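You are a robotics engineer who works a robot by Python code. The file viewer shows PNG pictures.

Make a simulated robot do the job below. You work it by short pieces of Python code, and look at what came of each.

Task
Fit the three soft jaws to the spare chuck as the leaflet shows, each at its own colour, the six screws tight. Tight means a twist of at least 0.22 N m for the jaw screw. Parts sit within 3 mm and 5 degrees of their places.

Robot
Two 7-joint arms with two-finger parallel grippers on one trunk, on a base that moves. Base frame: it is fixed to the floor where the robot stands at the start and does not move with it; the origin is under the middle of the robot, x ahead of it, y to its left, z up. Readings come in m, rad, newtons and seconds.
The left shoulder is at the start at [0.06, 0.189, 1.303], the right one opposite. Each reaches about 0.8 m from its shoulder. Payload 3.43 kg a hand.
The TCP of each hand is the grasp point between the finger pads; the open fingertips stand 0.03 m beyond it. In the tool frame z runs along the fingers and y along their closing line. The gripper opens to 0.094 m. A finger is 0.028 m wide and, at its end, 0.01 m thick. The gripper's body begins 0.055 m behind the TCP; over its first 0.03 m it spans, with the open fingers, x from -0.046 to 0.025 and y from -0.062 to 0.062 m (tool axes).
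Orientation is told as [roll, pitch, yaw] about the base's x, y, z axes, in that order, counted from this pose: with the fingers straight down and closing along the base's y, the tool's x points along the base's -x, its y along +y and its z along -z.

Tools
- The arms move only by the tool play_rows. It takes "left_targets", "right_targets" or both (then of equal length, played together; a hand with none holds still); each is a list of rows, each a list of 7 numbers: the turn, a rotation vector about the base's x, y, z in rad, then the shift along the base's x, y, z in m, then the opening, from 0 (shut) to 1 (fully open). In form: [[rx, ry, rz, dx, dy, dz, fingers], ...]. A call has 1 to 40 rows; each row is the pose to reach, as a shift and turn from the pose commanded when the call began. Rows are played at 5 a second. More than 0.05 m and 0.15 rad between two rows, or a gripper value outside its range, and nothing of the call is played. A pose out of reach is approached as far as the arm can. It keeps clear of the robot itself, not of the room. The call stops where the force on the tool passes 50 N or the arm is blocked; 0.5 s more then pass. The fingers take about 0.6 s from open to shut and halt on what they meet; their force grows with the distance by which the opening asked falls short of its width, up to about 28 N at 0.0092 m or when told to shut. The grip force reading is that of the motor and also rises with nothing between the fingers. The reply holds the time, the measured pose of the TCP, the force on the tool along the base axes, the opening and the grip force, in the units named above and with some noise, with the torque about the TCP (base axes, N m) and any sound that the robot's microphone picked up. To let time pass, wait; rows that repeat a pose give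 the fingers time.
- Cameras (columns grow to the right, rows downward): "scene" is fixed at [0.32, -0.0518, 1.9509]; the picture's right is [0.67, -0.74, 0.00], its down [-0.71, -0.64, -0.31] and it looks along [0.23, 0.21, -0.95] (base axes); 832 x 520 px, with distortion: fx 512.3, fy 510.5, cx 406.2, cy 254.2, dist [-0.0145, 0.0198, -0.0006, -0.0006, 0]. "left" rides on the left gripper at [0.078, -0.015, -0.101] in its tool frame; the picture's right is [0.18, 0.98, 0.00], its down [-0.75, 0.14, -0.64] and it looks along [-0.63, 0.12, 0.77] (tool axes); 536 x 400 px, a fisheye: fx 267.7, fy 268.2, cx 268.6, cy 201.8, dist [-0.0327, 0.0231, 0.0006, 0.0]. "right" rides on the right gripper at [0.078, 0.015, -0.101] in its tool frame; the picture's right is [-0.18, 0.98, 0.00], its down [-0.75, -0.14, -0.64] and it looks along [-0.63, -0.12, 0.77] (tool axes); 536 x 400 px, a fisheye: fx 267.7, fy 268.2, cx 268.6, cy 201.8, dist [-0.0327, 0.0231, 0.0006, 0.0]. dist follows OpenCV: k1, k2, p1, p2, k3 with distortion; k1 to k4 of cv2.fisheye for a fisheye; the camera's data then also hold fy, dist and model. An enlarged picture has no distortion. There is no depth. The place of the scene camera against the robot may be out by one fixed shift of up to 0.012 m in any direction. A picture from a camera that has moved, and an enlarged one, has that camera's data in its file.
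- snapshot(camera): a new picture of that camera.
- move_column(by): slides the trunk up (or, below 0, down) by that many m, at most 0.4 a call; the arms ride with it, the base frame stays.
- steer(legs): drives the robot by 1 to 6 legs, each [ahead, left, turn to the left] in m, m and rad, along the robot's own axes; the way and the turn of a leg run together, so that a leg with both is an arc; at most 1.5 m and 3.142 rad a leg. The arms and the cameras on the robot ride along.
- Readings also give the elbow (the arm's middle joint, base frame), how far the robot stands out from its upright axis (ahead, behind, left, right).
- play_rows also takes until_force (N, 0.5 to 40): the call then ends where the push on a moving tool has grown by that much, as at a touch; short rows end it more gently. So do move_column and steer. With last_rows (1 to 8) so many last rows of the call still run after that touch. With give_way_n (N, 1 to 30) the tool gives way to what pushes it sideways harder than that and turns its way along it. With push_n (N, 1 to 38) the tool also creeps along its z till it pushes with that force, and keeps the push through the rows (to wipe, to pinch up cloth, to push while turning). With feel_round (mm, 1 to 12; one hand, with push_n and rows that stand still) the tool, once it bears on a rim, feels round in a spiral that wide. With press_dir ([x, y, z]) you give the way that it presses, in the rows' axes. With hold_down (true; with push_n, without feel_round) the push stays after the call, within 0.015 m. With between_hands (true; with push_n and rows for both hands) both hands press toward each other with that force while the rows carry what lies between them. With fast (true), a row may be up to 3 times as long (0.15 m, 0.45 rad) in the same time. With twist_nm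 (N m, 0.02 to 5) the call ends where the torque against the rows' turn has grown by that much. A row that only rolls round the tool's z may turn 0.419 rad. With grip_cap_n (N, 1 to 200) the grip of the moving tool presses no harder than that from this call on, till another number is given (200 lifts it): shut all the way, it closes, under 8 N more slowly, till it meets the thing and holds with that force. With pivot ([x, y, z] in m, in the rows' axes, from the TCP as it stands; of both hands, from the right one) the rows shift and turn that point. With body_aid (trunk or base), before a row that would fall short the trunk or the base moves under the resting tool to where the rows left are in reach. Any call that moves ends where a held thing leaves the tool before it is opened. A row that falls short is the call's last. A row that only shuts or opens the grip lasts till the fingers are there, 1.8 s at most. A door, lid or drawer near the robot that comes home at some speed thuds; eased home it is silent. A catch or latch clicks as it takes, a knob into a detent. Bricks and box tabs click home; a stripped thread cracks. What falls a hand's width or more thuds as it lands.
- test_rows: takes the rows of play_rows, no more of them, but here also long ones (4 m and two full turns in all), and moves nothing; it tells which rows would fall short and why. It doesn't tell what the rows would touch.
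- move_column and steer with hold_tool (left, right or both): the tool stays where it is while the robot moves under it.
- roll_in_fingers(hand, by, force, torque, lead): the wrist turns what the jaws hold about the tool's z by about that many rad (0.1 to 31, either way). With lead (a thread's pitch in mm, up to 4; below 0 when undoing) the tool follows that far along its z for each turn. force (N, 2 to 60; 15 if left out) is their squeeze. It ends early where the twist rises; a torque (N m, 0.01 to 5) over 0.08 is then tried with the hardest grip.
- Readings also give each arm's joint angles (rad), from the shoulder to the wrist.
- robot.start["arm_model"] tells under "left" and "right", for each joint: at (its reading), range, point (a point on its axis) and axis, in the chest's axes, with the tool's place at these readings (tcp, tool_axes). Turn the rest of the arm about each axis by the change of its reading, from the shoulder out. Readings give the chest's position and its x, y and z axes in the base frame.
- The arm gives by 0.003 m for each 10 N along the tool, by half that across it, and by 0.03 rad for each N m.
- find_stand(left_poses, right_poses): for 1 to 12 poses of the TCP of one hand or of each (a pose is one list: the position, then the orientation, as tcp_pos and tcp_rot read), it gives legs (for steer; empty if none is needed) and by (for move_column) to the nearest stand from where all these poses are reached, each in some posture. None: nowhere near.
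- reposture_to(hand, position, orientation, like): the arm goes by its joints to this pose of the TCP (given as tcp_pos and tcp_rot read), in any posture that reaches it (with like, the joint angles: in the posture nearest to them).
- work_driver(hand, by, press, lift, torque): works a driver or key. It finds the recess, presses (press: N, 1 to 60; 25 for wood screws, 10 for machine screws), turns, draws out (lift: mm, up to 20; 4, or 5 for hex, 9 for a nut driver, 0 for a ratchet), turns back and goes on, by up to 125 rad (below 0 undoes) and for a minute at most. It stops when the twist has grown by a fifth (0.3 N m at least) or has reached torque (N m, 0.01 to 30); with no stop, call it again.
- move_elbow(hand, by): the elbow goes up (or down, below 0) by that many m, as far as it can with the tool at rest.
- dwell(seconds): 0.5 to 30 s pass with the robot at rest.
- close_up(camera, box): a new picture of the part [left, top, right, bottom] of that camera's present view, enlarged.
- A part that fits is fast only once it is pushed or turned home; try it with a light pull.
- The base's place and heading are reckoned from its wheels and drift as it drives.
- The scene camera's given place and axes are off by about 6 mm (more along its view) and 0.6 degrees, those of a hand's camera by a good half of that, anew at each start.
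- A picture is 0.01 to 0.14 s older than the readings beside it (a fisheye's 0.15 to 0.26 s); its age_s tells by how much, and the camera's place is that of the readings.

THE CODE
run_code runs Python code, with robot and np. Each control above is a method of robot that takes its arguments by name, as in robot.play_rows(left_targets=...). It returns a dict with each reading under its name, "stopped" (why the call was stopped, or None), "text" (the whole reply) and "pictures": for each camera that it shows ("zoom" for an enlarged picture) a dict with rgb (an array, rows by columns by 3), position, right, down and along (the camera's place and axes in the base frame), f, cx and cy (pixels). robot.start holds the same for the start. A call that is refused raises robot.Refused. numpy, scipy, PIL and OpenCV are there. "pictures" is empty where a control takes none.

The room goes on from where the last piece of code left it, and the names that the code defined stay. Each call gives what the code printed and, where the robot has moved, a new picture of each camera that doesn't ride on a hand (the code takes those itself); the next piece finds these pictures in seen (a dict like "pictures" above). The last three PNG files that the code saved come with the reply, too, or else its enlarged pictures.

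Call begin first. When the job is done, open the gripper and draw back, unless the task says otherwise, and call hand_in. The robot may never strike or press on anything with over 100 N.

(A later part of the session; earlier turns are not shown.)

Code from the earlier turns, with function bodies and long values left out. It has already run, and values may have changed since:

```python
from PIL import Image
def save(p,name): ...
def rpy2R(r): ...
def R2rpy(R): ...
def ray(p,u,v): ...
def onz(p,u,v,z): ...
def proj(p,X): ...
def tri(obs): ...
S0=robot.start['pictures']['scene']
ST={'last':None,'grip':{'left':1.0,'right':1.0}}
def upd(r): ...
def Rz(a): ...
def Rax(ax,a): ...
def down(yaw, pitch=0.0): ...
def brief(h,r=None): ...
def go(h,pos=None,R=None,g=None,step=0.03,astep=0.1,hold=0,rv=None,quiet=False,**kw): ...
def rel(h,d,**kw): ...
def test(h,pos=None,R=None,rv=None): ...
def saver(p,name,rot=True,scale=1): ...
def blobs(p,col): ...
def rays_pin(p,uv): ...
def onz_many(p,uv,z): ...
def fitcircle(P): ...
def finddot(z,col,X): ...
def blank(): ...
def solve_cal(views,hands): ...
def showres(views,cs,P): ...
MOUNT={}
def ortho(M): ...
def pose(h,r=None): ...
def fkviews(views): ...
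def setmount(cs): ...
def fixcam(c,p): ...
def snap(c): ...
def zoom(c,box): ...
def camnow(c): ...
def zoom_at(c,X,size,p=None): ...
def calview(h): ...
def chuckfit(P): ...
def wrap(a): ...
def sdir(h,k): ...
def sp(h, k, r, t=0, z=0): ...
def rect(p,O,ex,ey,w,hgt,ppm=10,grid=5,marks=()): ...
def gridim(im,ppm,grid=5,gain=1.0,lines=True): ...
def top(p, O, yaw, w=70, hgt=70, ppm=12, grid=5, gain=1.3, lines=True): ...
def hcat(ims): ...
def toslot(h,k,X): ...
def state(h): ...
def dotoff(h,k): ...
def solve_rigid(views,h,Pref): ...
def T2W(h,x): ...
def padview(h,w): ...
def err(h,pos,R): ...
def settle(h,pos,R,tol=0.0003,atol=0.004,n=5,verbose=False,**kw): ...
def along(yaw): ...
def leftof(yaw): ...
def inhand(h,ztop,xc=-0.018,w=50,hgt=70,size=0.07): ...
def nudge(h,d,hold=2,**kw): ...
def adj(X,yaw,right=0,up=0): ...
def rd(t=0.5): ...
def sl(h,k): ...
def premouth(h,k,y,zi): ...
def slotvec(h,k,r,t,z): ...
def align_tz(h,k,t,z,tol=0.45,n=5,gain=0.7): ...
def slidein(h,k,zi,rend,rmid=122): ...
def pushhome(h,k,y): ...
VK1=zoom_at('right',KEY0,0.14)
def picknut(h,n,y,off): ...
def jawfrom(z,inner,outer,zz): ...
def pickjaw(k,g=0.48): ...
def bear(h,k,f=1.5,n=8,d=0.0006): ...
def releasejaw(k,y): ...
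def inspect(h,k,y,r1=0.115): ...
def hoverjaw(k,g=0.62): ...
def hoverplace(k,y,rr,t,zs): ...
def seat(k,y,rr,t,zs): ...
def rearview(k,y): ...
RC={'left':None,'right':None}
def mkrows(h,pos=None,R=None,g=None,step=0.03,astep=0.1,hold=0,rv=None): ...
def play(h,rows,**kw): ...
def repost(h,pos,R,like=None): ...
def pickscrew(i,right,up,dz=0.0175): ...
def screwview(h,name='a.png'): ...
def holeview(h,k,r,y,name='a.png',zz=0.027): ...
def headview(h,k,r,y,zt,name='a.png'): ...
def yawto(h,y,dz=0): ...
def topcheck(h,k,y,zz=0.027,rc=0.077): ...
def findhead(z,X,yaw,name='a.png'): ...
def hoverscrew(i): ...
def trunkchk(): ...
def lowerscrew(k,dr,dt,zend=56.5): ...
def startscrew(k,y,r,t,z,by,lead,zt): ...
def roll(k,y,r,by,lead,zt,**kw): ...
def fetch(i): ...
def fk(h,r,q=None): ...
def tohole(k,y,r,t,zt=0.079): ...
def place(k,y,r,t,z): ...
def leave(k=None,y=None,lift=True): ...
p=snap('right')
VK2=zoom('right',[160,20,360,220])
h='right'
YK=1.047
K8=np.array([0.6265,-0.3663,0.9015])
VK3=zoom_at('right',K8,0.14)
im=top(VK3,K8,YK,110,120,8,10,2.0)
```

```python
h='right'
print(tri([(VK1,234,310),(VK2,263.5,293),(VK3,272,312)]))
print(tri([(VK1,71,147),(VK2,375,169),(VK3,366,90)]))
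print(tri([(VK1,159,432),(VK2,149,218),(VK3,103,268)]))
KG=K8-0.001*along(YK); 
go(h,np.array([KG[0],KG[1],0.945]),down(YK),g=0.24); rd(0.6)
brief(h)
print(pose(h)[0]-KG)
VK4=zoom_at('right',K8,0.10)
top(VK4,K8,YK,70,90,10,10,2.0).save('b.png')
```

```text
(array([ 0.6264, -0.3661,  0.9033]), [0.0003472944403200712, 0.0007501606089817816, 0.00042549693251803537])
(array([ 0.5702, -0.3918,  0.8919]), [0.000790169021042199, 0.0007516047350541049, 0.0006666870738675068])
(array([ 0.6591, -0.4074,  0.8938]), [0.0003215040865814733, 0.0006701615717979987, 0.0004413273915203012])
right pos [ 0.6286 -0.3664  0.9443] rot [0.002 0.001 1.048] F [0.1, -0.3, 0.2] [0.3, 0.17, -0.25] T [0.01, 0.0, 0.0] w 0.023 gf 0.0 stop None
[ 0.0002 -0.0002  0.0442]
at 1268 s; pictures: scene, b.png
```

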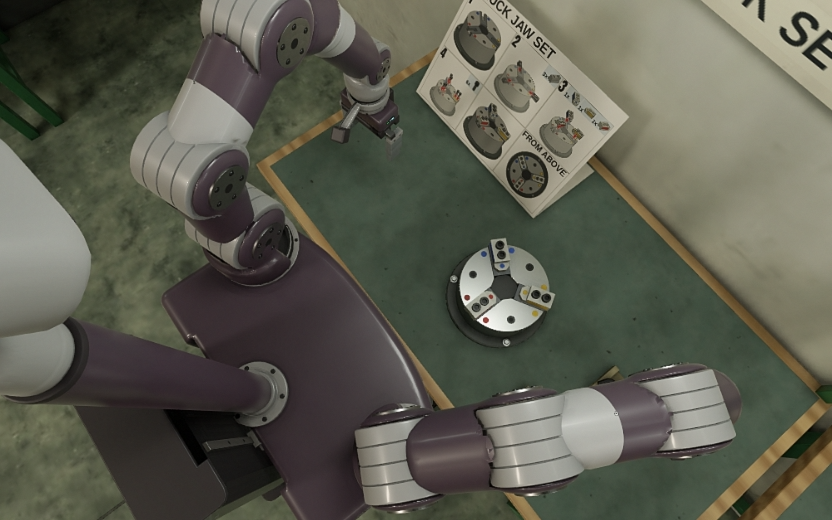

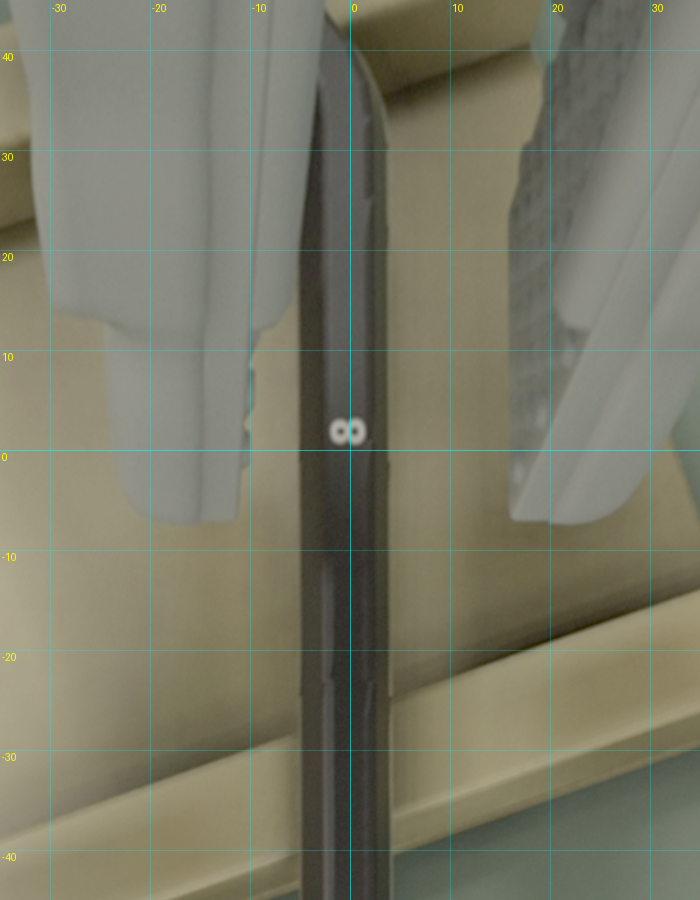

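```python
h='right'
KG=K8-0.001*along(YK)+0.0006*leftof(YK)
r=go(h,np.array([KG[0],KG[1],0.9195]),down(YK),step=0.003,hold=2,until_force=3)
brief(h); print(pose(h)[0]-KG, pose(h)[0], trunkchk())
p=zoom_at('right',K8,0.10); top(p,K8,YK,70,90,10,10,2.0).save('b.png')
```

```text
right pos [ 0.6282 -0.3643  0.917 ] rot [0.002 0.001 1.048] F [0.9, -0.6, 0.2] [-0.28, -0.2, -0.1] T [0.01, 0.0, 0.0] w 0.023 gf 0.0 stop None
[0.    0.    0.017] [ 0.6255 -0.3669  0.9185] -1.8
at 1270 s; pictures: scene, b.png
```

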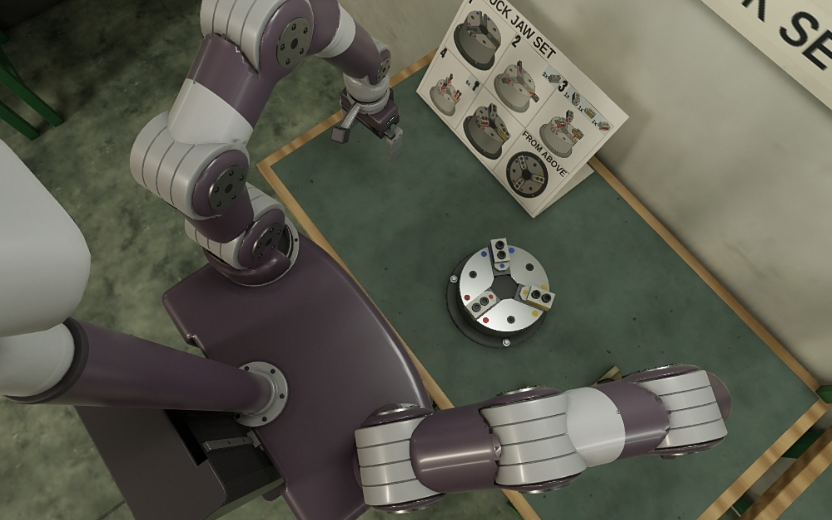

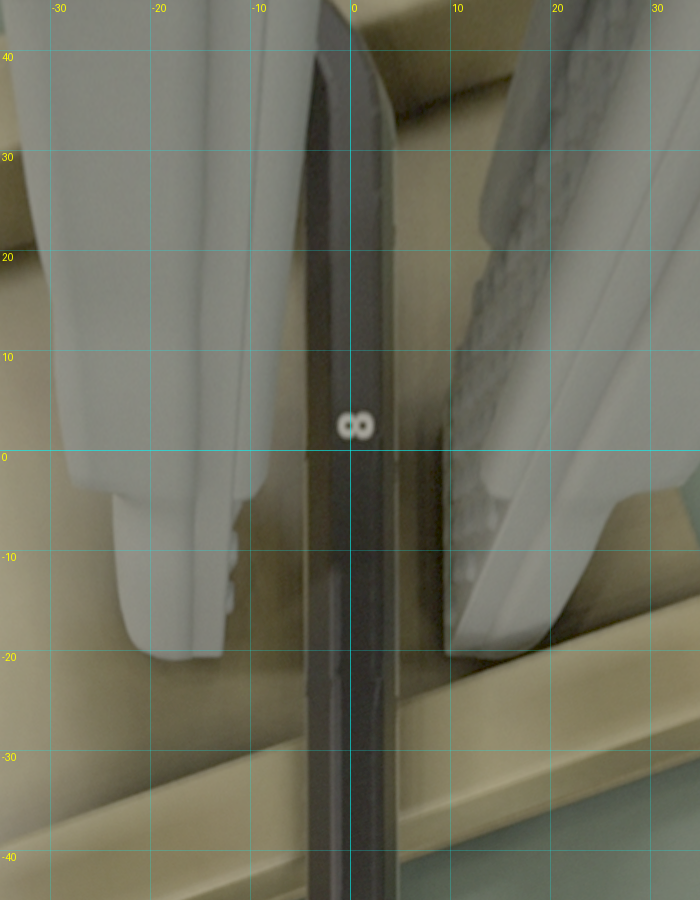

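```python
h='right'
KPICK=pose(h); KPICK_J=list(ST['last']['right_joint angles']); KPICK_TCP=np.array(ST['last']['right_tcp_pos'])
r=play(h,[[0,0,0,0,0,0,0.0]]*3,grip_cap_n=12); brief(h)
r=play(h,[[0,0,0,0,0,0,0.0]]*3,grip_cap_n=200); brief(h)
p=zoom_at('right',K8,0.12); top(p,K8,YK,70,110,8,10,2.0).save('a.png')
P0=pose(h)[0]
go(h,P0+np.array([0,0,0.03]),down(YK),g=0.0,step=0.006,hold=2); brief(h)
X=K8+pose(h)[0]-P0
p=zoom_at('right',X,0.12); top(p,X,YK,70,110,8,10,2.0).save('b.png')
print(KPICK_J)
```

```text
right pos [ 0.6284 -0.3641  0.9169] rot [0.002 0.003 1.048] F [-0.5, 0.5, 0.3] [-0.1, 0.14, -0.15] T [-0.01, -0.02, -0.04] w 0.0078 gf 20.1 stop None
right pos [ 0.6284 -0.3641  0.9169] rot [0.002 0.003 1.048] F [-0.4, -0.5, -0.3] [-0.05, 0.57, -0.08] T [-0.02, 0.01, 0.01] w 0.0078 gf 20.7 stop None
right pos [ 0.6286 -0.3653  0.9472] rot [0.002 0.003 1.048] F [0.2, -0.6, -0.2] [-0.09, 0.1, -0.03] T [0.01, 0.01, -0.01] w 0.0078 gf 19.9 stop None
[0.468, 1.044, 0.403, 1.288, -0.002, 0.41, -1.71]
at 1274 s; pictures: scene, a.png, b.png
```

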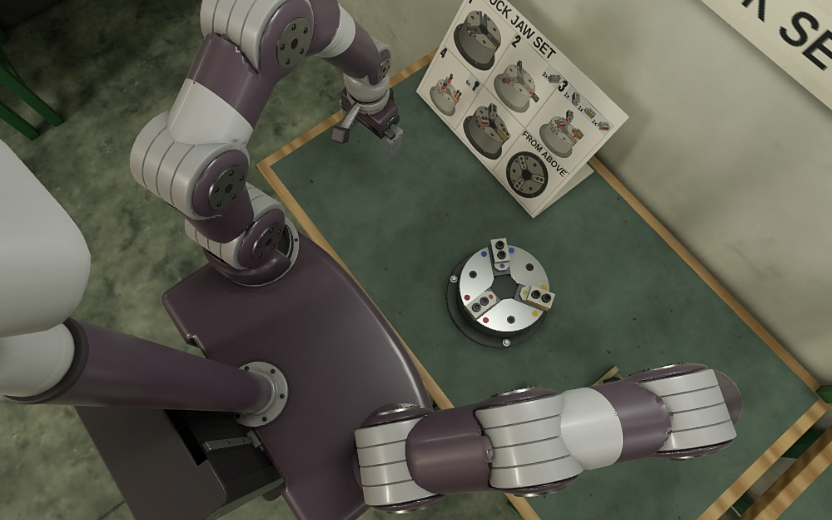

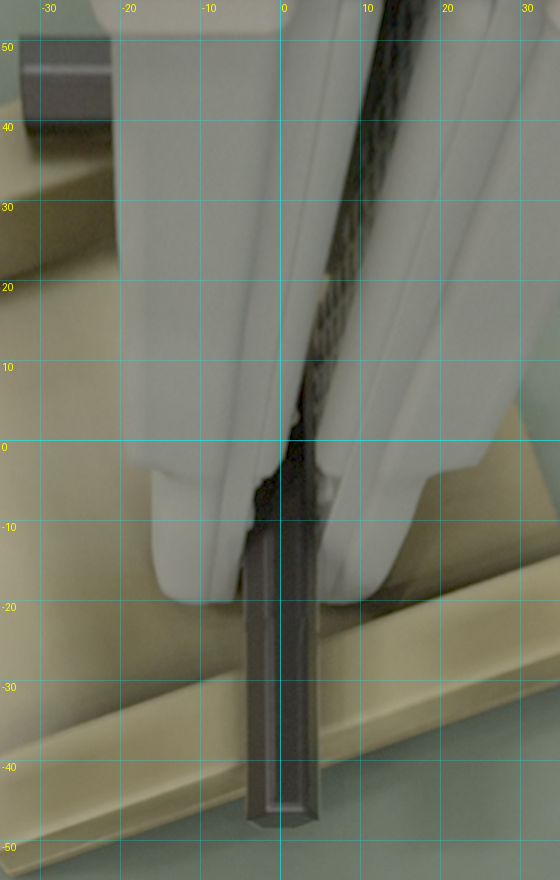

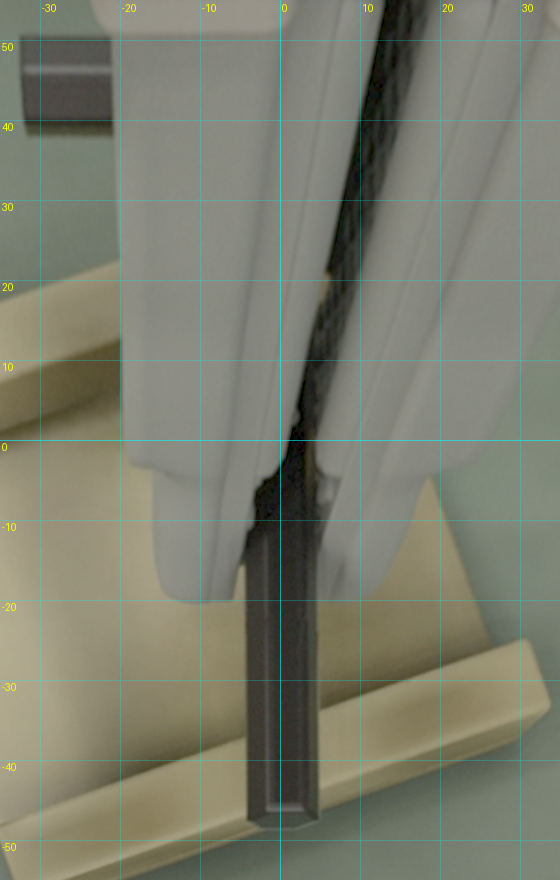

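```python
h='right'
go(h,np.array([0.61,-0.30,1.10]),down(YK),g=0.0,step=0.02); brief(h)
am=robot.start['arm_model']
for hh in ('left','right'):
    print(hh, am[hh].keys() if hasattr(am[hh],'keys') else type(am[hh]))
print(str(am['right'])[:1500])
print(ST['last']['right_joint angles'],ST['last']['left_joint angles'],ST['last']['chest position'],ST['last']['trunk travel left (down, up)'])
def RH(psi): return np.array([[0,0,-1],[-np.sin(psi),np.cos(psi),0],[np.cos(psi),np.sin(psi),0]]).T
for psi,P in [(1.05,(0.68,0.05,1.16)),(1.4,(0.62,0.08,1.16)),(0.6,(0.72,0.0,1.16))]:
    P=np.array(P)
    print(psi,P)
    print('  R',test('right',P,RH(psi)))
    print('  L',test('left',P+0.019*along(psi)+np.array([0,0,0.057]),down(psi-np.pi/2)))
```

```text
right pos [ 0.6112 -0.2992  1.0986] rot [0.    0.003 1.048] F [0.0, 0.2, 0.1]  T [-0.01, 0.0, -0.03] w 0.0078 gf 20.4 stop None
left dict_keys(['at', 'range', 'point', 'axis', 'slides', 'tcp', 'tool_axes'])
right dict_keys(['at', 'range', 'point', 'axis', 'slides', 'tcp', 'tool_axes'])
{'at': [-0.28205, -0.00367, 0.11484, 2.14763, 0.0, 0.88261, 0.28205], 'range': [[-2.25147, 2.25147], [-0.31416, 2.70526], [-0.45379, 1.65806], [0.03491, 2.56563], [-2.86234, 2.86234], [-2.00713, 0.95993], [-3.00197, 3.00197]], 'point': [[0.0589, -0.189, -0.0996], [0.0589, -0.189, 0.0004], [0.0582, -0.1892, 0.1592], [0.1081, -0.1747, 0.3132], [0.1935, -0.15, 0.2851], [0.33, -0.1104, 0.1683], [0.3301, -0.1104, 0.0983]], 'axis': [[0.0009, 0.0001, -1.0], [-0.2783, 0.9605, -0.0001], [-0.2783, 0.9605, -0.0001], [-0.2783, 0.9605, -0.0001], [0.7424, 0.2151, -0.6345], [-0.2784, 0.9605, -0.0002], [0.0008, 0.0001, -1.0]], 'slides': [False, False, False, False, False, False, False], 'tcp': [0.3302, -0.1104, -0.0367], 'tool_axes': [[-1.0, 0.0, -0.0008], [0.0, 1.0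, 0.0001], [0.0008, 0.0001, -1.0]]}
[0.356, 0.449, 0.403, 1.724, -0.005, 0.564, -1.595] [0.342, 0.017, 0.874, 1.745, -0.007, 0.503, -0.136] [0.2621, 0.1008, 1.2917] [-0.865, 0.125]
1.05 [0.68 0.05 1.16]
  R right hand would fall short: row 10, 11, 12, 13, 14, 15, 16 (row 10: joint 6 at its end (1 is at the shoulder); short by 0.006 m and 0.017 rad; another posture of the arm reaches the last pose; with body_aid the robot looks for a place from which the rows are in reach)
  L every row is in reach
1.4 [0.62 0.08 1.16]
  R right hand would fall short: row 10, 11, 12, 13, 14, 15, 16, 17 (row 10: joint 6 at its end (1 is at the shoulder); short by 0.007 m and 0.035 rad; another posture of the arm reaches the last pose; with body_aid the robot looks for a place from which the rows are in reach)
  L every row is in reach
0.6 [0.72 0.   1.16]
  R right hand would fall short: row 14, 15, 16, 17 (row 14: joint 2, 3, 6 at its end (1 is at the shoulder); short by 0.018 m and 0.105 rad; another posture of the arm reaches the last pose; with body_aid the robot looks for a place from which the rows are in reach)
  L left hand would fall short: row 12 (row 12: joint 6 at its end (1 is at the shoulder); short by 0.023 m and 0.07 rad; the last pose is in reach with the trunk moved by 0.05 m; with body_aid the robot looks for a place from which the rows are in reach)
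at 1277 s; pictures: scene
```

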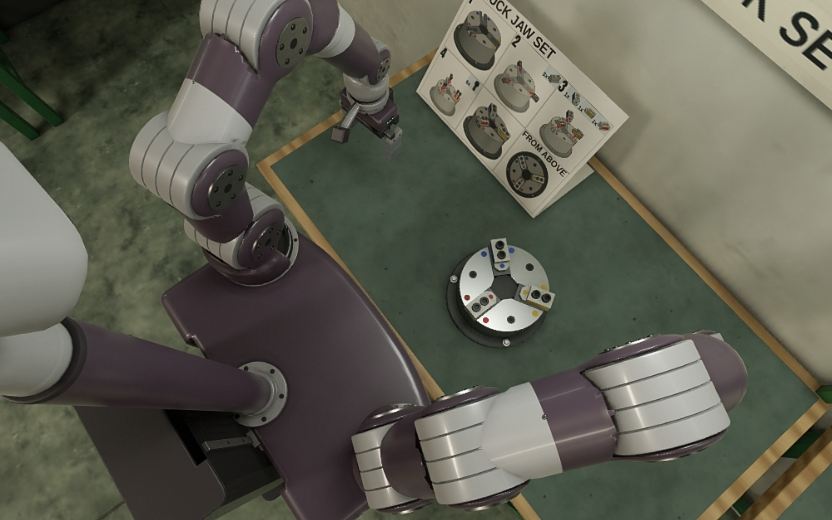

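```python
from scipy.optimize import least_squares
from scipy.spatial.transform import Rotation as Ro
def fkq(h,q,pts=False):
    m=robot.start['arm_model'][h]
    R=np.eye(3); t=np.zeros(3); P=[]
    for a,p,ax,qq in zip(m['at'],m['point'],m['axis'],q):
        p=np.array(p); ax=np.array(ax); ax=ax/np.linalg.norm(ax)
        P.append(R@p+t)
        Ri=Ro.from_rotvec(ax*(qq-a)).as_matrix()
        t=R@(p-Ri@p)+t; R=R@Ri
    X=R@np.array(m['tcp'])+t; RT=R@np.array(m['tool_axes']).T
    L=ST['last']; C=np.array(L['chest position']); A=np.array(L['chest axes']).reshape(3,3).T
    if pts: return [C+A@p for p in P]
    return C+A@X, A@RT
print(fkq('right',ST['last']['right_joint angles'])[0],pose('right')[0])
print(np.round(fkq('right',ST['last']['right_joint angles'])[1]-pose('right')[1],3))
def ikq(h,X,R,q0,w=0.003):
    rg=np.array(robot.start['arm_model'][h]['range']); q0=np.clip(np.array(q0,float),rg[:,0]+0.06,rg[:,1]-0.06)
    def f(q):
        x,r=fkq(h,q)
        return np.r_[(x-X),0.2*Ro.from_matrix(r@R.T).as_rotvec(),w*(q-q0)]
    s=least_squares(f,q0,bounds=(rg[:,0]+0.05,rg[:,1]-0.05))
    return s.x,np.linalg.norm(f(s.x)[:6])
for psi,P in [(1.05,(0.68,0.05,1.16)),(1.4,(0.62,0.08,1.16)),(0.8,(0.70,0.05,1.16)),(0.6,(0.72,0.05,1.16)),(0.8,(0.70,0.12,1.16)),(0.6,(0.70,0.15,1.16)),(0.8,(0.66,0.15,1.16))]:
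    P=np.array(P)
    for q0 in ([0,0.3,0.5,2.3,0,-1.5,0],):
        q,e=ikq('right',P,RH(psi),q0); print(psi,P,np.round(q,2),round(e,4),np.round(fkq('right',q,True)[3],2),np.round(fkq('right',q,True)[5],2))
    q,e=ikq('left',P+0.019*along(psi)+np.array([0,0,0.057]),down(psi-np.pi/2),ST['last']['left_joint angles']); print('    L',np.round(q,2),round(e,4))
```

```text
[ 0.6106 -0.2993  1.0984] [ 0.6094 -0.2999  1.1002]
[[-0. -0.  0.]
 [-0.  0. -0.]
 [-0.  0. -0.]]
1.05 [0.68 0.05 1.16] [-0.09  0.72  0.51  1.92 -1.16 -1.58 -0.01] 0.0001 [ 0.55 -0.12  1.43] [ 0.58 -0.13  1.16]
    L [-0.36  0.27  0.3   1.66  0.    0.91  0.04] 0.0003
1.4 [0.62 0.08 1.16] [-0.11  0.73  0.5   1.91 -1.48 -1.57  0.  ] 0.0001 [ 0.55 -0.12  1.43] [ 0.59 -0.12  1.16]
    L [-0.39 -0.14  0.68  1.73  0.    0.88  0.41] 0.0001
0.8 [0.7  0.05 1.16] [-0.19  0.68  0.56  1.98 -0.8  -1.63 -0.06] 0.0001 [ 0.54 -0.1   1.43] [ 0.56 -0.1   1.16]
    L [-0.34  0.49 -0.02  1.76  0.    0.91 -0.24] 0.0014
0.6 [0.72 0.05 1.16] [-0.31  0.68  0.57  1.99 -0.49 -1.66 -0.05] 0.0 [ 0.54 -0.07  1.43] [ 0.55 -0.07  1.16]
    L [-0.32  0.6  -0.16  1.76  0.    0.91 -0.46] 0.0062
0.8 [0.7  0.12 1.16] [-0.44  0.7   0.55  1.95 -0.55 -1.62 -0.03] 0.0 [ 0.54 -0.03  1.43] [ 0.56 -0.03  1.16]
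    L [-0.18  0.19  0.4   1.64  0.    0.91 -0.39] 0.0002
0.6 [0.7  0.15 1.16] [-0.68  0.69  0.55  1.96 -0.12 -1.63 -0.01] 0.0 [0.52 0.03 1.43] [0.53 0.03 1.16]
    L [-0.11  0.14  0.46  1.63  0.    0.91 -0.66] 0.0002
0.8 [0.66 0.15 1.16] [-0.6   0.66  0.61  2.02 -0.4  -1.7  -0.06] 0.0 [0.52 0.   1.43] [0.52 0.   1.16]
    L [-0.14 -0.08  0.66  1.67  0.    0.89 -0.43] 0.0
at 1277 s; pictures: none, as the robot has not moved
```

```python
PSI=0.7; PH=np.array([0.68,0.16,1.11])
q0=np.array(ST['last']['right_joint angles'])
qa,e=ikq('right',np.array([0.70,-0.30,1.18]),RH(-0.46),[0.3,0.6,0.55,1.95,0,-1.6,0]); print(np.round(qa,2),e)
qb,e=ikq('right',PH+np.array([0,0,0.07]),RH(PSI),[-0.6,0.6,0.55,1.95,-0.3,-1.6,0]); print(np.round(qb,2),e)
qc,e=ikq('right',PH,RH(PSI),qb); print(np.round(qc,2),e)
for A,B in ((q0,qa),(qa,qb)):
    for s in np.linspace(0,1,6):
        x,R=fkq('right',A+(B-A)*s); print(round(s,1),np.round(x,3),'cam',np.round(x+R@np.array([0.1,0.015,-0.1]),3),'keytip',np.round(x+R@np.array([0.047,0,0.02]),3))
q,e=ikq('left',PH+0.019*along(PSI)+np.array([0,0,0.057]),down(PSI-np.pi/2),ST['last']['left_joint angles']); print('    L',np.round(q,2),round(e,4))
for k in 'ryb':
    for rr in (0.057,0.077):
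        X=sp('left',k,rr,0,0.0325+0.105+0.02)
        q,e=ikq('left',X,down(-0.5),ST['last']['left_joint angles']); print(k,rr,np.round(X,3),np.round(q,2),round(e,4))
```

```text
[ 0.25  0.58  0.61  2.04  0.01 -1.65  0.  ] 5.885857162484447e-06
[-0.67  0.59  0.59  2.01 -0.22 -1.62 -0.01] 1.0573110236131235e-05
[-0.67  0.82  0.64  1.84 -0.23 -1.72 -0.04] 2.1623256098898716e-05
0.0 [ 0.611 -0.299  1.098] cam [ 0.548 -0.378  1.199] keytip [ 0.587 -0.34   1.078]
0.2 [ 0.652 -0.314  1.076] cam [ 0.544 -0.356  1.158] keytip [ 0.624 -0.349  1.053]
0.4 [ 0.686 -0.323  1.077] cam [ 0.55  -0.33   1.116] keytip [ 0.659 -0.352  1.045]
0.6 [ 0.708 -0.324  1.097] cam [ 0.568 -0.303  1.084] keytip [ 0.689 -0.346  1.055]
0.8 [ 0.713 -0.317  1.133] cam [ 0.594 -0.274  1.069] keytip [ 0.711 -0.332  1.085]
1.0 [ 0.7  -0.3   1.18] cam [ 0.617 -0.242  1.08 ] keytip [ 0.718 -0.309  1.133]
0.0 [ 0.7  -0.3   1.18] cam [ 0.617 -0.242  1.08 ] keytip [ 0.718 -0.309  1.133]
0.2 [ 0.735 -0.211  1.18 ] cam [ 0.641 -0.174  1.08 ] keytip [ 0.754 -0.215  1.133]
0.4 [ 0.751 -0.116  1.18 ] cam [ 0.651 -0.101  1.08 ] keytip [ 0.771 -0.116  1.133]
0.6 [ 0.747 -0.02   1.18 ] cam [ 0.646 -0.029  1.08 ] keytip [ 0.766 -0.015  1.133]
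0.8 [0.723 0.073 1.18 ] cam [0.627 0.042 1.08 ] keytip [0.741 0.082 1.133]
1.0 [0.68 0.16 1.18] cam [0.594 0.107 1.08 ] keytip [0.695 0.173 1.133]
    L [-0.1   0.04  0.72  1.62  0.    0.77 -0.58] 0.0
r 0.057 [ 0.574 -0.041  1.131] [-0.77  0.19  0.73  1.5   0.    0.72  0.47] 0.0001
r 0.077 [ 0.554 -0.037  1.131] [-0.81  0.15  0.75  1.55  0.    0.69  0.51] 0.0001
y 0.057 [ 0.648 -0.106  1.131] [-0.72  0.6   0.44  1.2   0.    0.91  0.42] 0.0002
y 0.077 [ 0.655 -0.125  1.131] [-0.73  0.82  0.07  1.34  0.    0.91  0.43] 0.0009
b 0.057 [ 0.667 -0.009  1.131] [-0.54  0.33  0.66  1.36  0.    0.79  0.24] 0.0001
b 0.077 [0.68  0.006 1.131] [-0.49  0.33  0.66  1.36  0.    0.79  0.19] 0.0001
at 1277 s; pictures: none, as the robot has not moved
```

```python
r=upd(robot.move_column(by=0.08)); RC['left']=None; RC['right']=None
print(ST['last']['chest position'],ST['last']['trunk travel left (down, up)'])
brief('right'); brief('left')
PH=np.array([0.68,0.16,1.16])
qa,e=ikq('right',np.array([0.70,-0.30,1.24]),RH(-0.46),[0.3,0.6,0.55,1.95,0,-1.6,0]); print(np.round(qa,2),e)
repost('right',np.array([0.70,-0.30,1.24]),RH(-0.46),list(map(float,qa)))
brief('right'); print(pose('right'))
```

```text
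[0.2645, 0.1015, 1.3729] [-0.945, 0.045]
right pos [ 0.6123 -0.2993  1.178 ] rot [0.002 0.003 1.048] F [-0.4, -0.9, 0.0]  T [0.02, 0.0, -0.01] w 0.0078 gf 20.4 stop None
left pos [0.665  0.3197 1.1772] rot [0.004 0.001 0.   ] F [-0.4, -0.4, -0.7]  T [0.02, 0.03, 0.0] w 0.0942 gf 0.1 stop None
[ 0.26  0.64  0.63  1.99  0.   -1.7   0.  ] 9.149287354564699e-06
code133:6: UserWarning: Gimbal lock detected. Setting third angle to zero since it is not possible to uniquely determine all angles.
  repost('right',np.array([0.70,-0.30,1.24]),RH(-0.46),list(map(float,qa)))
Traceback (most recent call last):
  File "code133", line 6, in <module>
    repost('right',np.array([0.70,-0.30,1.24]),RH(-0.46),list(map(float,qa)))
    ~~~~~~^^^^^^^^^^^^^^^^^^^^^^^^^^^^^^^^^^^^^^^^^^^^^^^^^^^^^^^^^^^^^^^^^^^
  File "code77", line 27, in repost
    r=upd(robot.reposture_to(hand=h,position=[float(x) for x in pos],orientation=[float(x) for x in R2rpy(R)],**kw)); RC[h]=R
          ~~~~~~~~~~~~~~~~~~^^^^^^^^^^^^^^^^^^^^^^^^^^^^^^^^^^^^^^^^^^^^^^^^^^^^^^^^^^^^^^^^^^^^^^^^^^^^^^^^^^^^^^^
Refused: it found no way there; nothing moved
at 1278 s; pictures: scene
```

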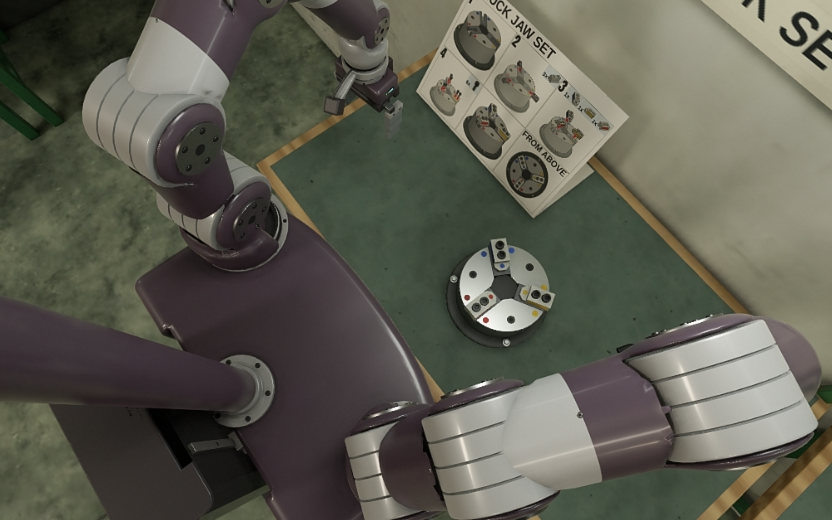

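```python
import warnings; warnings.filterwarnings('ignore')
print(np.round(rpy2R(R2rpy(RH(-0.46)))-RH(-0.46),4), R2rpy(RH(-0.46)))
h='right'
q=np.array(ST['last']['right_joint angles']); print(q)
qq=q.copy(); qq[6]=0; qq[4]=0
x,R=fkq(h,qq); HD=np.arctan2(-R[1,0],-R[0,0]); print(HD)
go(h,pose(h)[0],down(HD),g=0.0); brief(h); print(ST['last']['right_joint angles'])
P=pose(h)[0]
for d,dz in ((0.10,0.06),(0.14,0.06),(0.18,0.06)):
    print(d,dz,test(h,P+d*along(HD)+np.array([0,0,dz]),RH(HD)))
```

```text
[[-0. -0.  0.]
 [ 0.  0.  0.]
 [-0. -0. -0.]] [-0.46   -1.5708  0.    ]
[ 0.356  0.471  0.365  1.751 -0.005  0.557 -1.597]
-0.5533488087895725
right pos [ 0.6126 -0.2996  1.1785] rot [-0.007  0.002 -0.551] F [0.7, 0.3, -1.3]  T [0.01, -0.01, 0.0] w 0.0078 gf 20.7 stop None
[0.354, 0.464, 0.377, 1.738, -0.012, 0.562, 0.01]
0.1 0.06 every row is in reach
0.14 0.06 every row is in reach
0.18 0.06 every row is in reach
at 1282 s; pictures: scene
```

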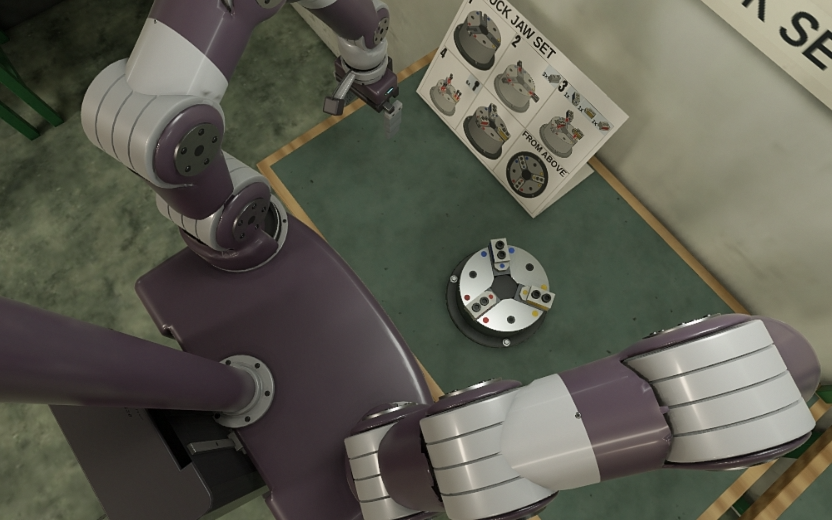

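```python
h='right'
P=pose(h)[0]; PPITCH=P.copy()
go(h,P+0.12*along(HD)+np.array([0,0,0.06]),RH(HD),g=0.0,astep=0.07,hold=2)
brief(h); print(ST['last']['right_joint angles']); print(pose(h))
p=snap('right'); save(p,'a.png')
```

```text
right pos [ 0.7121 -0.362   1.238 ] rot [ 2.023 -1.564 -2.575] F [-0.3, 0.2, -0.4] [0.3, -0.06, 0.29] T [0.0, 0.01, 0.01] w 0.0078 gf 20.5 stop None
[0.36, 0.497, 0.908, 1.637, -0.007, -1.477, 0.007]
(array([ 0.7104, -0.3623,  1.2404]), array([[ 0.0075,  0.5228,  0.8524],
       [ 0.003 ,  0.8524, -0.5229],
       [-1.    ,  0.0065,  0.0049]]))
at 1288 s; pictures: scene, a.png
```

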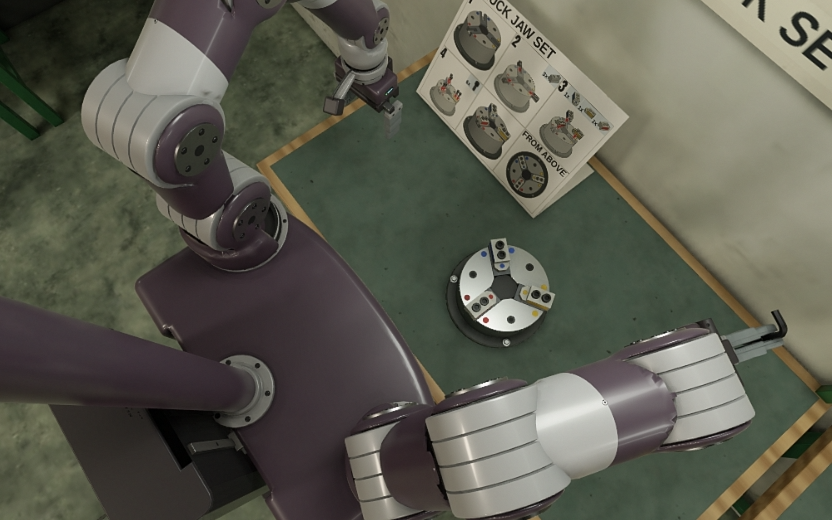

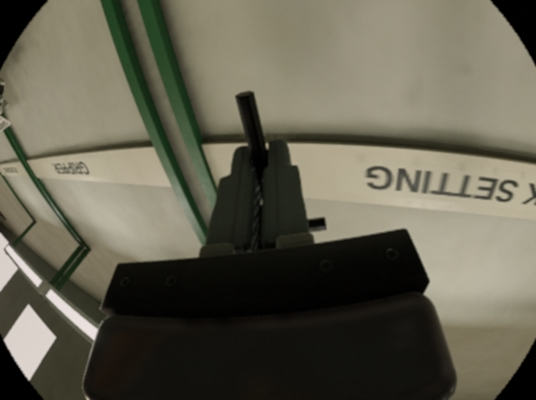

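```python
h='right'
print(test(h,np.array([0.76,-0.10,1.24]),RH(0.05)))
go(h,np.array([0.76,-0.10,1.24]),RH(0.05),g=0.0,step=0.025); brief(h); print(ST['last']['right_joint angles'])
print(test(h,np.array([0.68,0.16,1.22]),RH(PSI)))
print(test(h,np.array([0.70,0.16,1.20]),RH(PSI)))
```

```text
every row is in reach
right pos [ 0.7618 -0.1001  1.2376] rot [-1.242 -1.564  1.291] F [-1.5, 0.2, -0.6]  T [-0.01, 0.02, 0.0] w 0.0078 gf 20.0 stop None
[-0.143, 0.442, 0.965, 1.7, -0.103, -1.536, -0.003]
every row is in reach
every row is in reach
at 1291 s; pictures: scene
```

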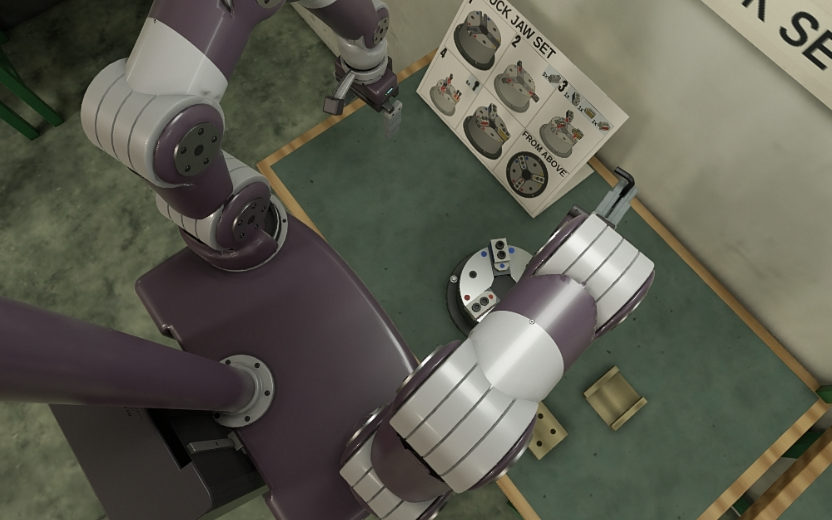

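```python
YL=PSI-np.pi/2
print(test('left',np.array([0.66,0.32,1.26]),down(YL)))
go('left',np.array([0.66,0.32,1.26]),down(YL),g=0.35); brief('left'); print(ST['last']['left_joint angles'])
h='right'
PH=np.array([0.68,0.14,1.16])
go(h,np.array([0.72,0.06,1.21]),RH(0.45),g=0.0,step=0.025); 
print(test(h,PH,RH(PSI)))
go(h,PH,RH(PSI),g=0.0,step=0.02,hold=2); brief(h); print(ST['last']['right_joint angles']); print(pose(h))
p=snap('left'); save(p,'a.png')
print(ST['last']['chest position'],trunkchk())
```

```text
every row is in reach
left pos [0.6608 0.3193 1.2595] rot [ 0.002 -0.001 -0.873] F [-0.2, -0.6, 0.6]  T [0.04, -0.06, -0.02] w 0.0324 gf 0.1 stop None
[0.342, -0.115, 0.744, 1.812, 0.0, 0.698, -1.016]
every row is in reach
right pos [0.6815 0.1419 1.1574] rot [ 1.297 -1.57  -0.599] F [0.8, 0.1, -0.5] [0.14, 0.47, -0.54] T [0.01, 0.02, 0.0] w 0.0078 gf 20.7 stop None
[-0.611, 0.744, 1.045, 1.457, -0.283, -1.674, -0.028]
(array([0.6781, 0.1408, 1.1602]), array([[ 0.0009, -0.6406,  0.7679],
       [ 0.002 ,  0.7679,  0.6406],
       [-1.    ,  0.0009,  0.002 ]]))
[0.2627, 0.1029, 1.3825] -1.0
at 1297 s; pictures: scene, a.png
```

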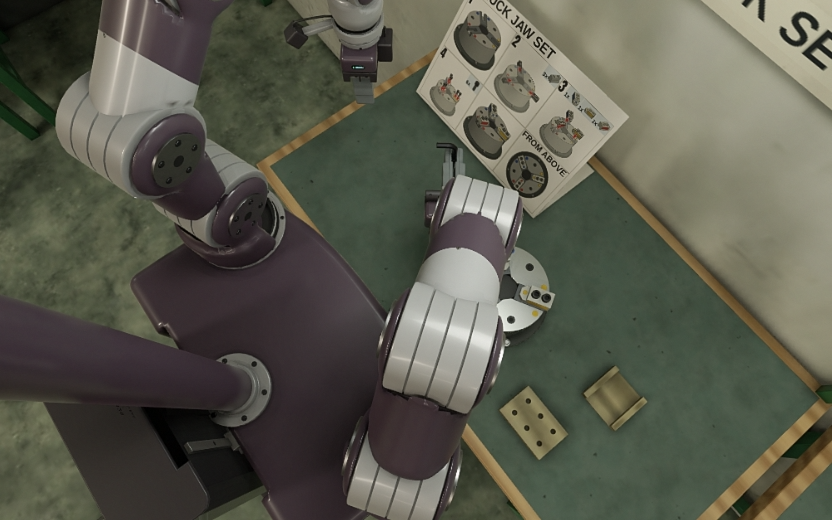

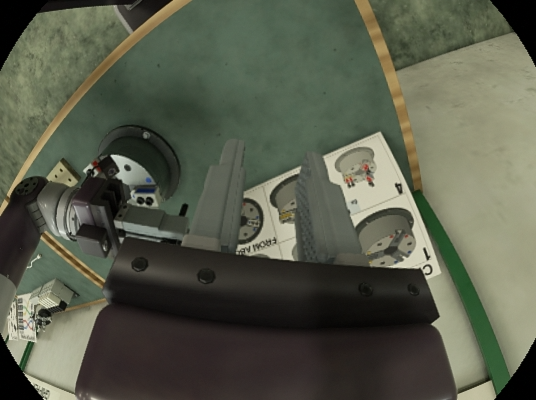

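```python
h='left'
KA=T2W('right',np.array([-0.0505,-0.0003,0.019])); print(KA)
Pv=KA+np.array([0,0,0.055])+0.03*along(YL)+0.035*leftof(YL)
print(test(h,Pv,down(YL)))
go(h,Pv,down(YL),g=0.9,step=0.02,hold=2); rd(0.5); brief(h); print(ST['last']['left_joint angles'])
KA=T2W('right',np.array([-0.0505,-0.0003,0.019]))
HV1=zoom_at('left',KA+np.array([0,0,-0.04]),0.13); save(HV1,'a.png')
Pv=KA+np.array([0,0,0.055])+0.03*along(YL)-0.02*leftof(YL)
go(h,Pv,down(YL),g=0.9,step=0.02,hold=2); rd(0.5); brief(h); print(ST['last']['left_joint angles'])
HV2=zoom_at('left',KA+np.array([0,0,-0.04]),0.13); save(HV2,'b.png')
for nm,x in (('top axis',[-0.046,-0.0003,0.019]),('short tip',[-0.046,0.031,0.019]),('long tip',[0.0465,-0.0003,0.019])):
    X=T2W('right',np.array(x)); print(nm,X,proj(HV1,X),proj(HV2,X))
```

```text
[0.6928 0.1527 1.2108]
every row is in reach
left pos [0.7419 0.1537 1.2662] rot [-0.003  0.002 -0.872] F [0.1, 0.0, -0.5] [-0.25, 0.04, 0.07] T [0.03, -0.04, 0.01] w 0.085 gf 0.1 stop None
[-0.112, 0.229, 0.607, 1.454, -0.002, 0.852, -0.562]
left pos [0.6994 0.1182 1.263 ] rot [-0.003  0.002 -0.872] F [-0.1, 0.0, 0.6] [-0.04, 0.05, -0.05] T [-0.01, -0.02, 0.02] w 0.085 gf 0.0 stop None
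[-0.237, 0.134, 0.648, 1.564, 0.0, 0.796, -0.436]
top axis [0.6928 0.152  1.2056] [[283.4308 353.101 ]] [[252.3124 369.6344]]
short tip [0.6728 0.1761 1.2056] [[292.2067 215.7903]] [[291.4709 237.1696]]
long tip [0.6928 0.1521 1.1131] [[316.7927 281.9549]] [[221.5279 281.5538]]
at 1302 s; pictures: scene, a.png, b.png
```

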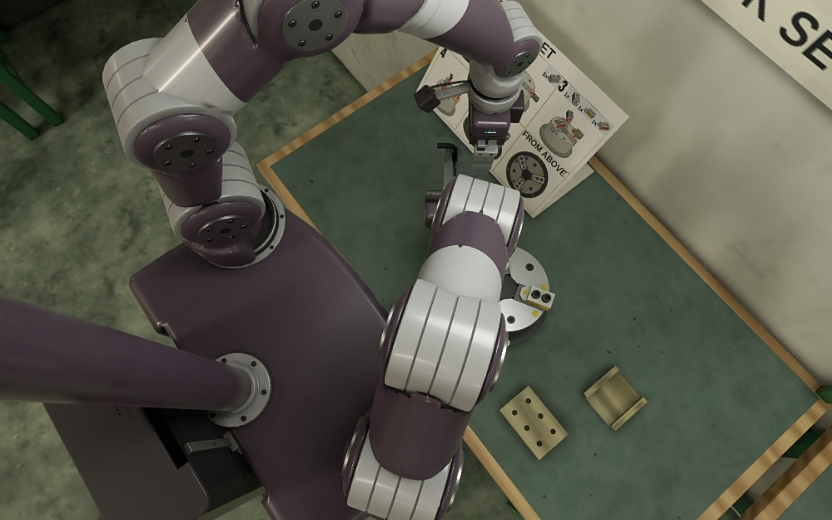

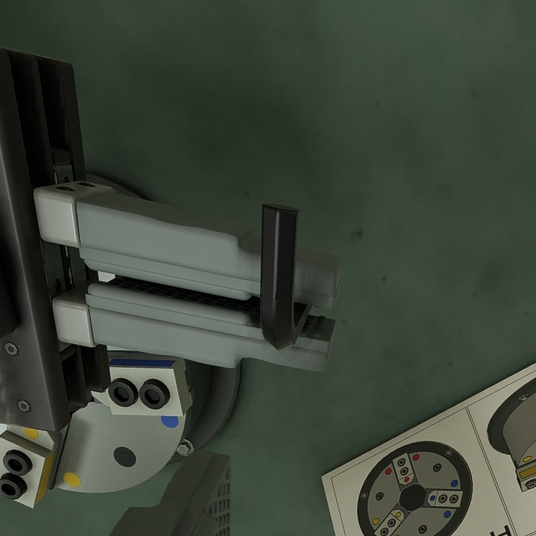

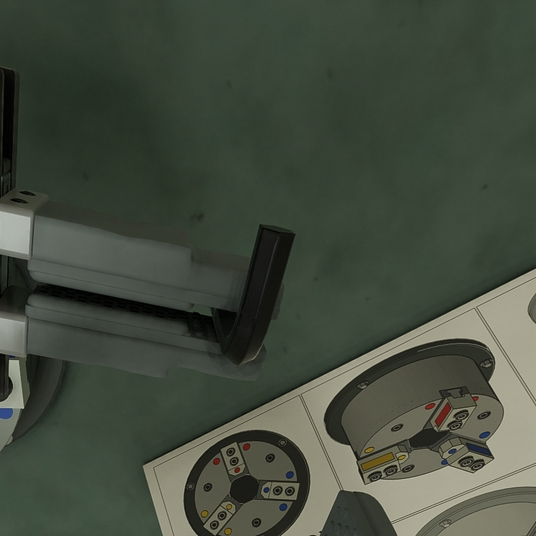

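```python
O=T2W('right',np.array([-0.0505,-0.0003,0.019])); print(O)
a=top(HV1,O,YL,30,80,12,5,3.0); b=top(HV2,O,YL,30,80,12,5,3.0)
im=hcat([a,b]); (im if isinstance(im,Image.Image) else Image.fromarray(im)).save('a.png')
print(tri([(HV1,279,211),(HV2,278,234)]))
print(tri([(HV1,297,209),(HV2,295,234)]))
print(tri([(HV1,262,206),(HV2,260,226)]))
```

```text
[0.6928 0.152  1.2101]
(array([0.6703, 0.1741, 1.2052]), [0.000167366893833709, 0.0001673668938335419])
(array([0.6728, 0.1774, 1.2045]), [0.0003861353882991442, 0.00038613538829919994])
(array([0.6668, 0.1716, 1.2034]), [8.920153983275044e-05, 8.920153983272208e-05])
at 1302 s; pictures: a.png
```

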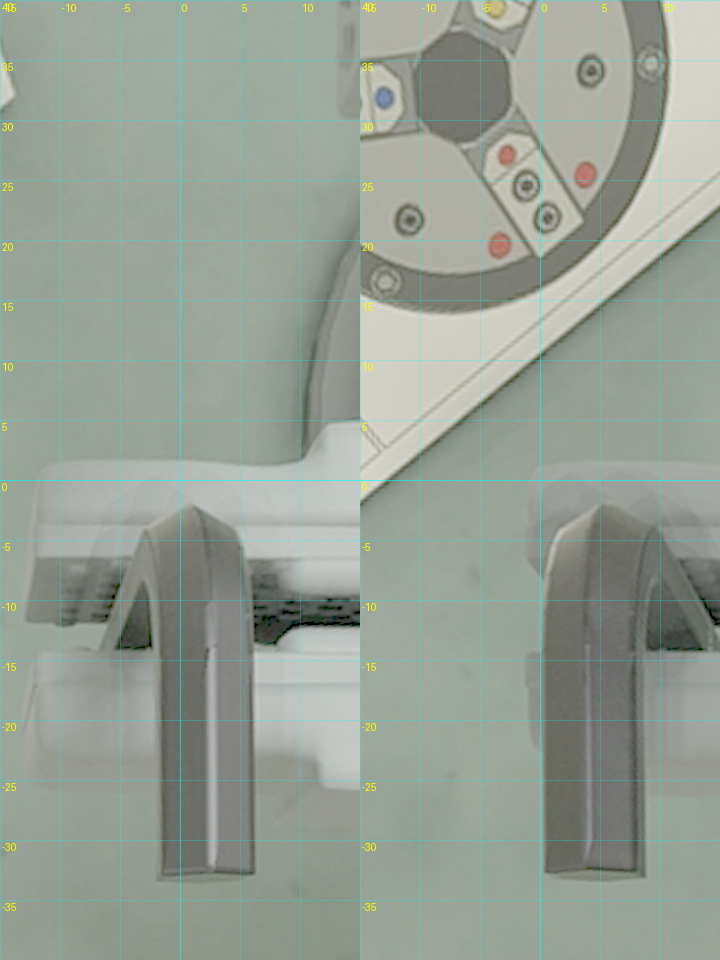

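```python
h='left'
KT=O-0.0031*leftof(YL)-0.0003*along(YL); KT[2]=1.2065
G=KT+0.0003*leftof(YL)
go(h,G+np.array([0,0,0.045]),down(YL),g=0.24,step=0.015,hold=2); 
go(h,G+np.array([0,0,0.0065]),down(YL),step=0.004,hold=3,until_force=3); brief(h); brief('right')
print(pose(h)[0]-G, T2W('right',np.array([-0.0505,-0.0003,0.019]))-O, trunkchk())
print(np.round(pose(h)[1].T@pose('right')[1],4))
p=zoom_at('left',KT+np.array([0,0,-0.02])-0.01*along(YL),0.08); save(p,'a.png')
top(p,KT,YL,40,80,10,5,2.5).save('b.png')
p2=zoom_at('right',KT+np.array([0,0,-0.04]),0.16); save(p2,'c.png')
```

```text
left pos [0.6915 0.1525 1.2109] rot [-0.005  0.002 -0.872] F [-0.4, -0.7, 0.2] [-0.11, -0.48, 0.41] T [-0.03, 0.01, 0.03] w 0.0229 gf 0.0 stop None
right pos [0.6808 0.1418 1.1578] rot [ 1.2   -1.569 -0.504] F [0.1, 0.6, -1.2] [-0.09, 0.18, -0.15] T [-0.04, 0.04, 0.01] w 0.0078 gf 20.2 stop None
[-0.0009  0.0003  0.0061] [0.0001 0.0002 0.0005] -0.3
[[-0.0028  1.     -0.0049]
 [ 0.0051  0.0049  1.    ]
 [ 1.      0.0028 -0.0051]]
at 1306 s; pictures: scene, a.png, b.png, c.png
```

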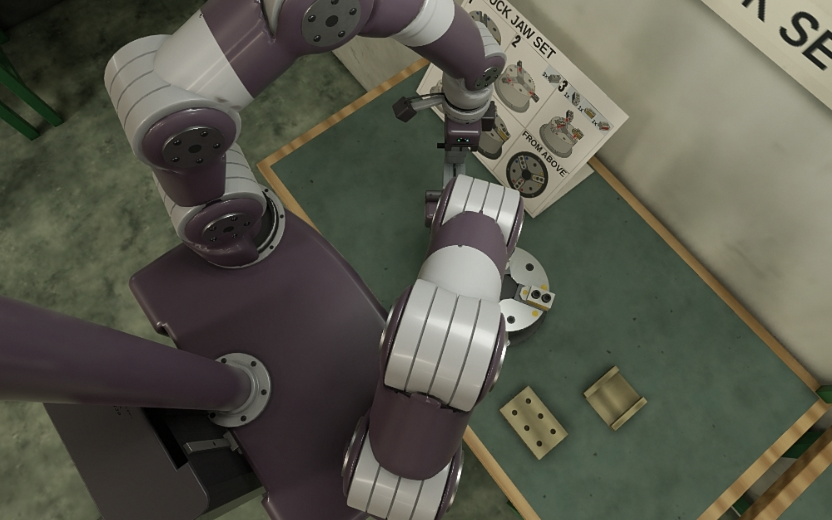

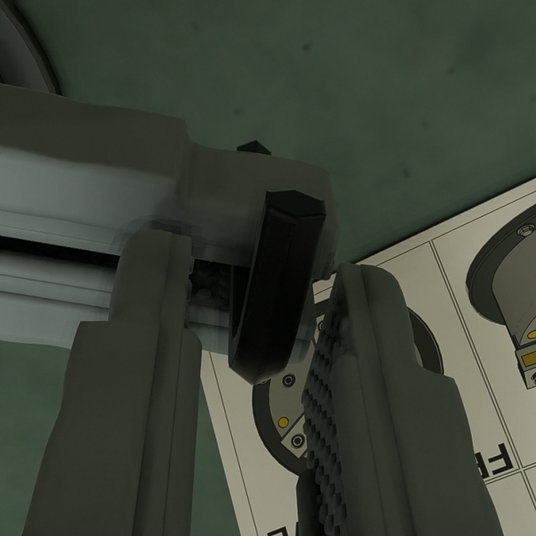

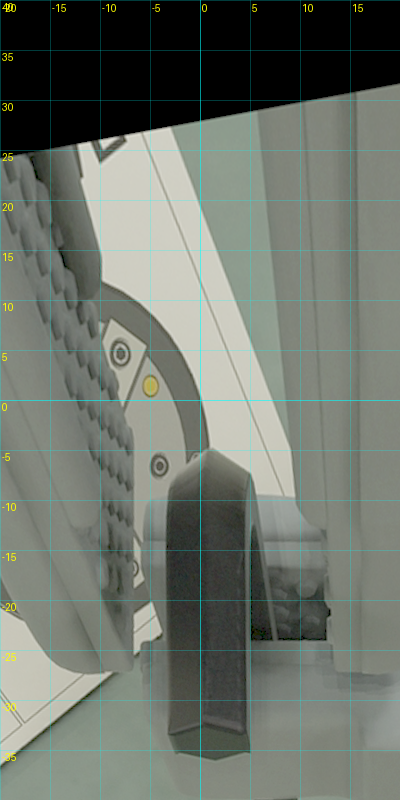

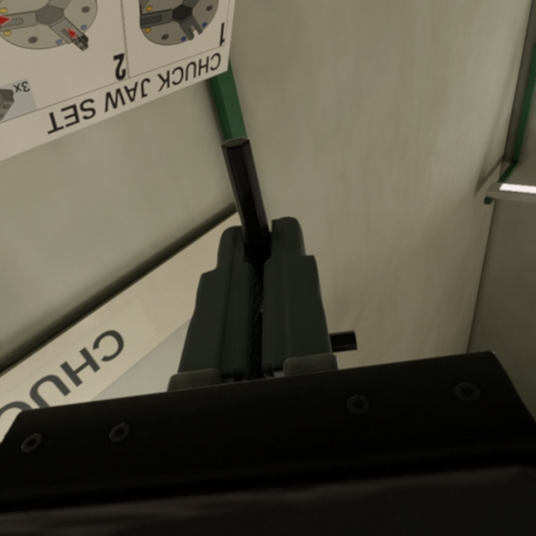

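```python
h='left'
nudge(h,0.0009*along(YL))
d=pose(h)[0]-KT; print('along',d@along(YL)*1e3,'left',d@leftof(YL)*1e3,'z',d[2]*1e3)
r=play(h,[[0,0,0,0,0,0,0.0]]*3,grip_cap_n=8); brief(h); brief('right')
r=play(h,[[0,0,0,0,0,0,0.0]]*4,grip_cap_n=200); brief(h); brief('right')
d=pose(h)[0]-KT; print('along',d@along(YL)*1e3,'left',d@leftof(YL)*1e3,'z',d[2]*1e3)
HOL=pose('left'); HOR=pose('right'); HOLJ=list(ST['last']['left_joint angles']); HORJ=list(ST['last']['right_joint angles']); HOCH=list(ST['last']['chest position'])
print(HOLJ,HORJ,HOCH)
p=zoom_at('left',KT+np.array([0,0,-0.02])-0.01*along(YL),0.08); save(p,'a.png'); HOPIC=p
```

```text
along 1.283252702056576 left 0.9438913032413001 z 7.092916429723095
left pos [0.694  0.151  1.2119] rot [-0.001  0.003 -0.872] F [1.4, 0.0, -0.2] [0.54, 0.18, 0.21] T [0.01, -0.03, -0.01] w 0.0079 gf 6.0 stop None
right pos [0.6804 0.1415 1.1577] rot [ 1.778 -1.57  -1.082] F [-2.1, -0.6, -0.2] [-0.89, -0.04, -0.07] T [-0.02, -0.04, 0.0] w 0.0078 gf 20.6 stop None
left pos [0.694  0.1511 1.2119] rot [-0.001  0.002 -0.872] F [2.3, 0.1, 0.9] [1.98, 0.14, -0.09] T [-0.02, -0.06, 0.03] w 0.0079 gf 5.8 stop None
right pos [0.6804 0.1415 1.1578] rot [ 1.851 -1.569 -1.155] F [-1.2, 0.1, -0.5] [-1.5, -0.24, -0.13] T [-0.03, -0.04, 0.02] w 0.0078 gf 20.7 stop None
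along 1.125877392140325 left -0.0012764764794313296 z 6.399993588717123
[-0.161, 0.162, 0.738, 1.616, -0.003, 0.627, -0.511] [-0.611, 0.764, 1.047, 1.442, -0.284, -1.679, -0.031] [0.2623, 0.1029, 1.3882]
at 1310 s; pictures: scene, a.png
```

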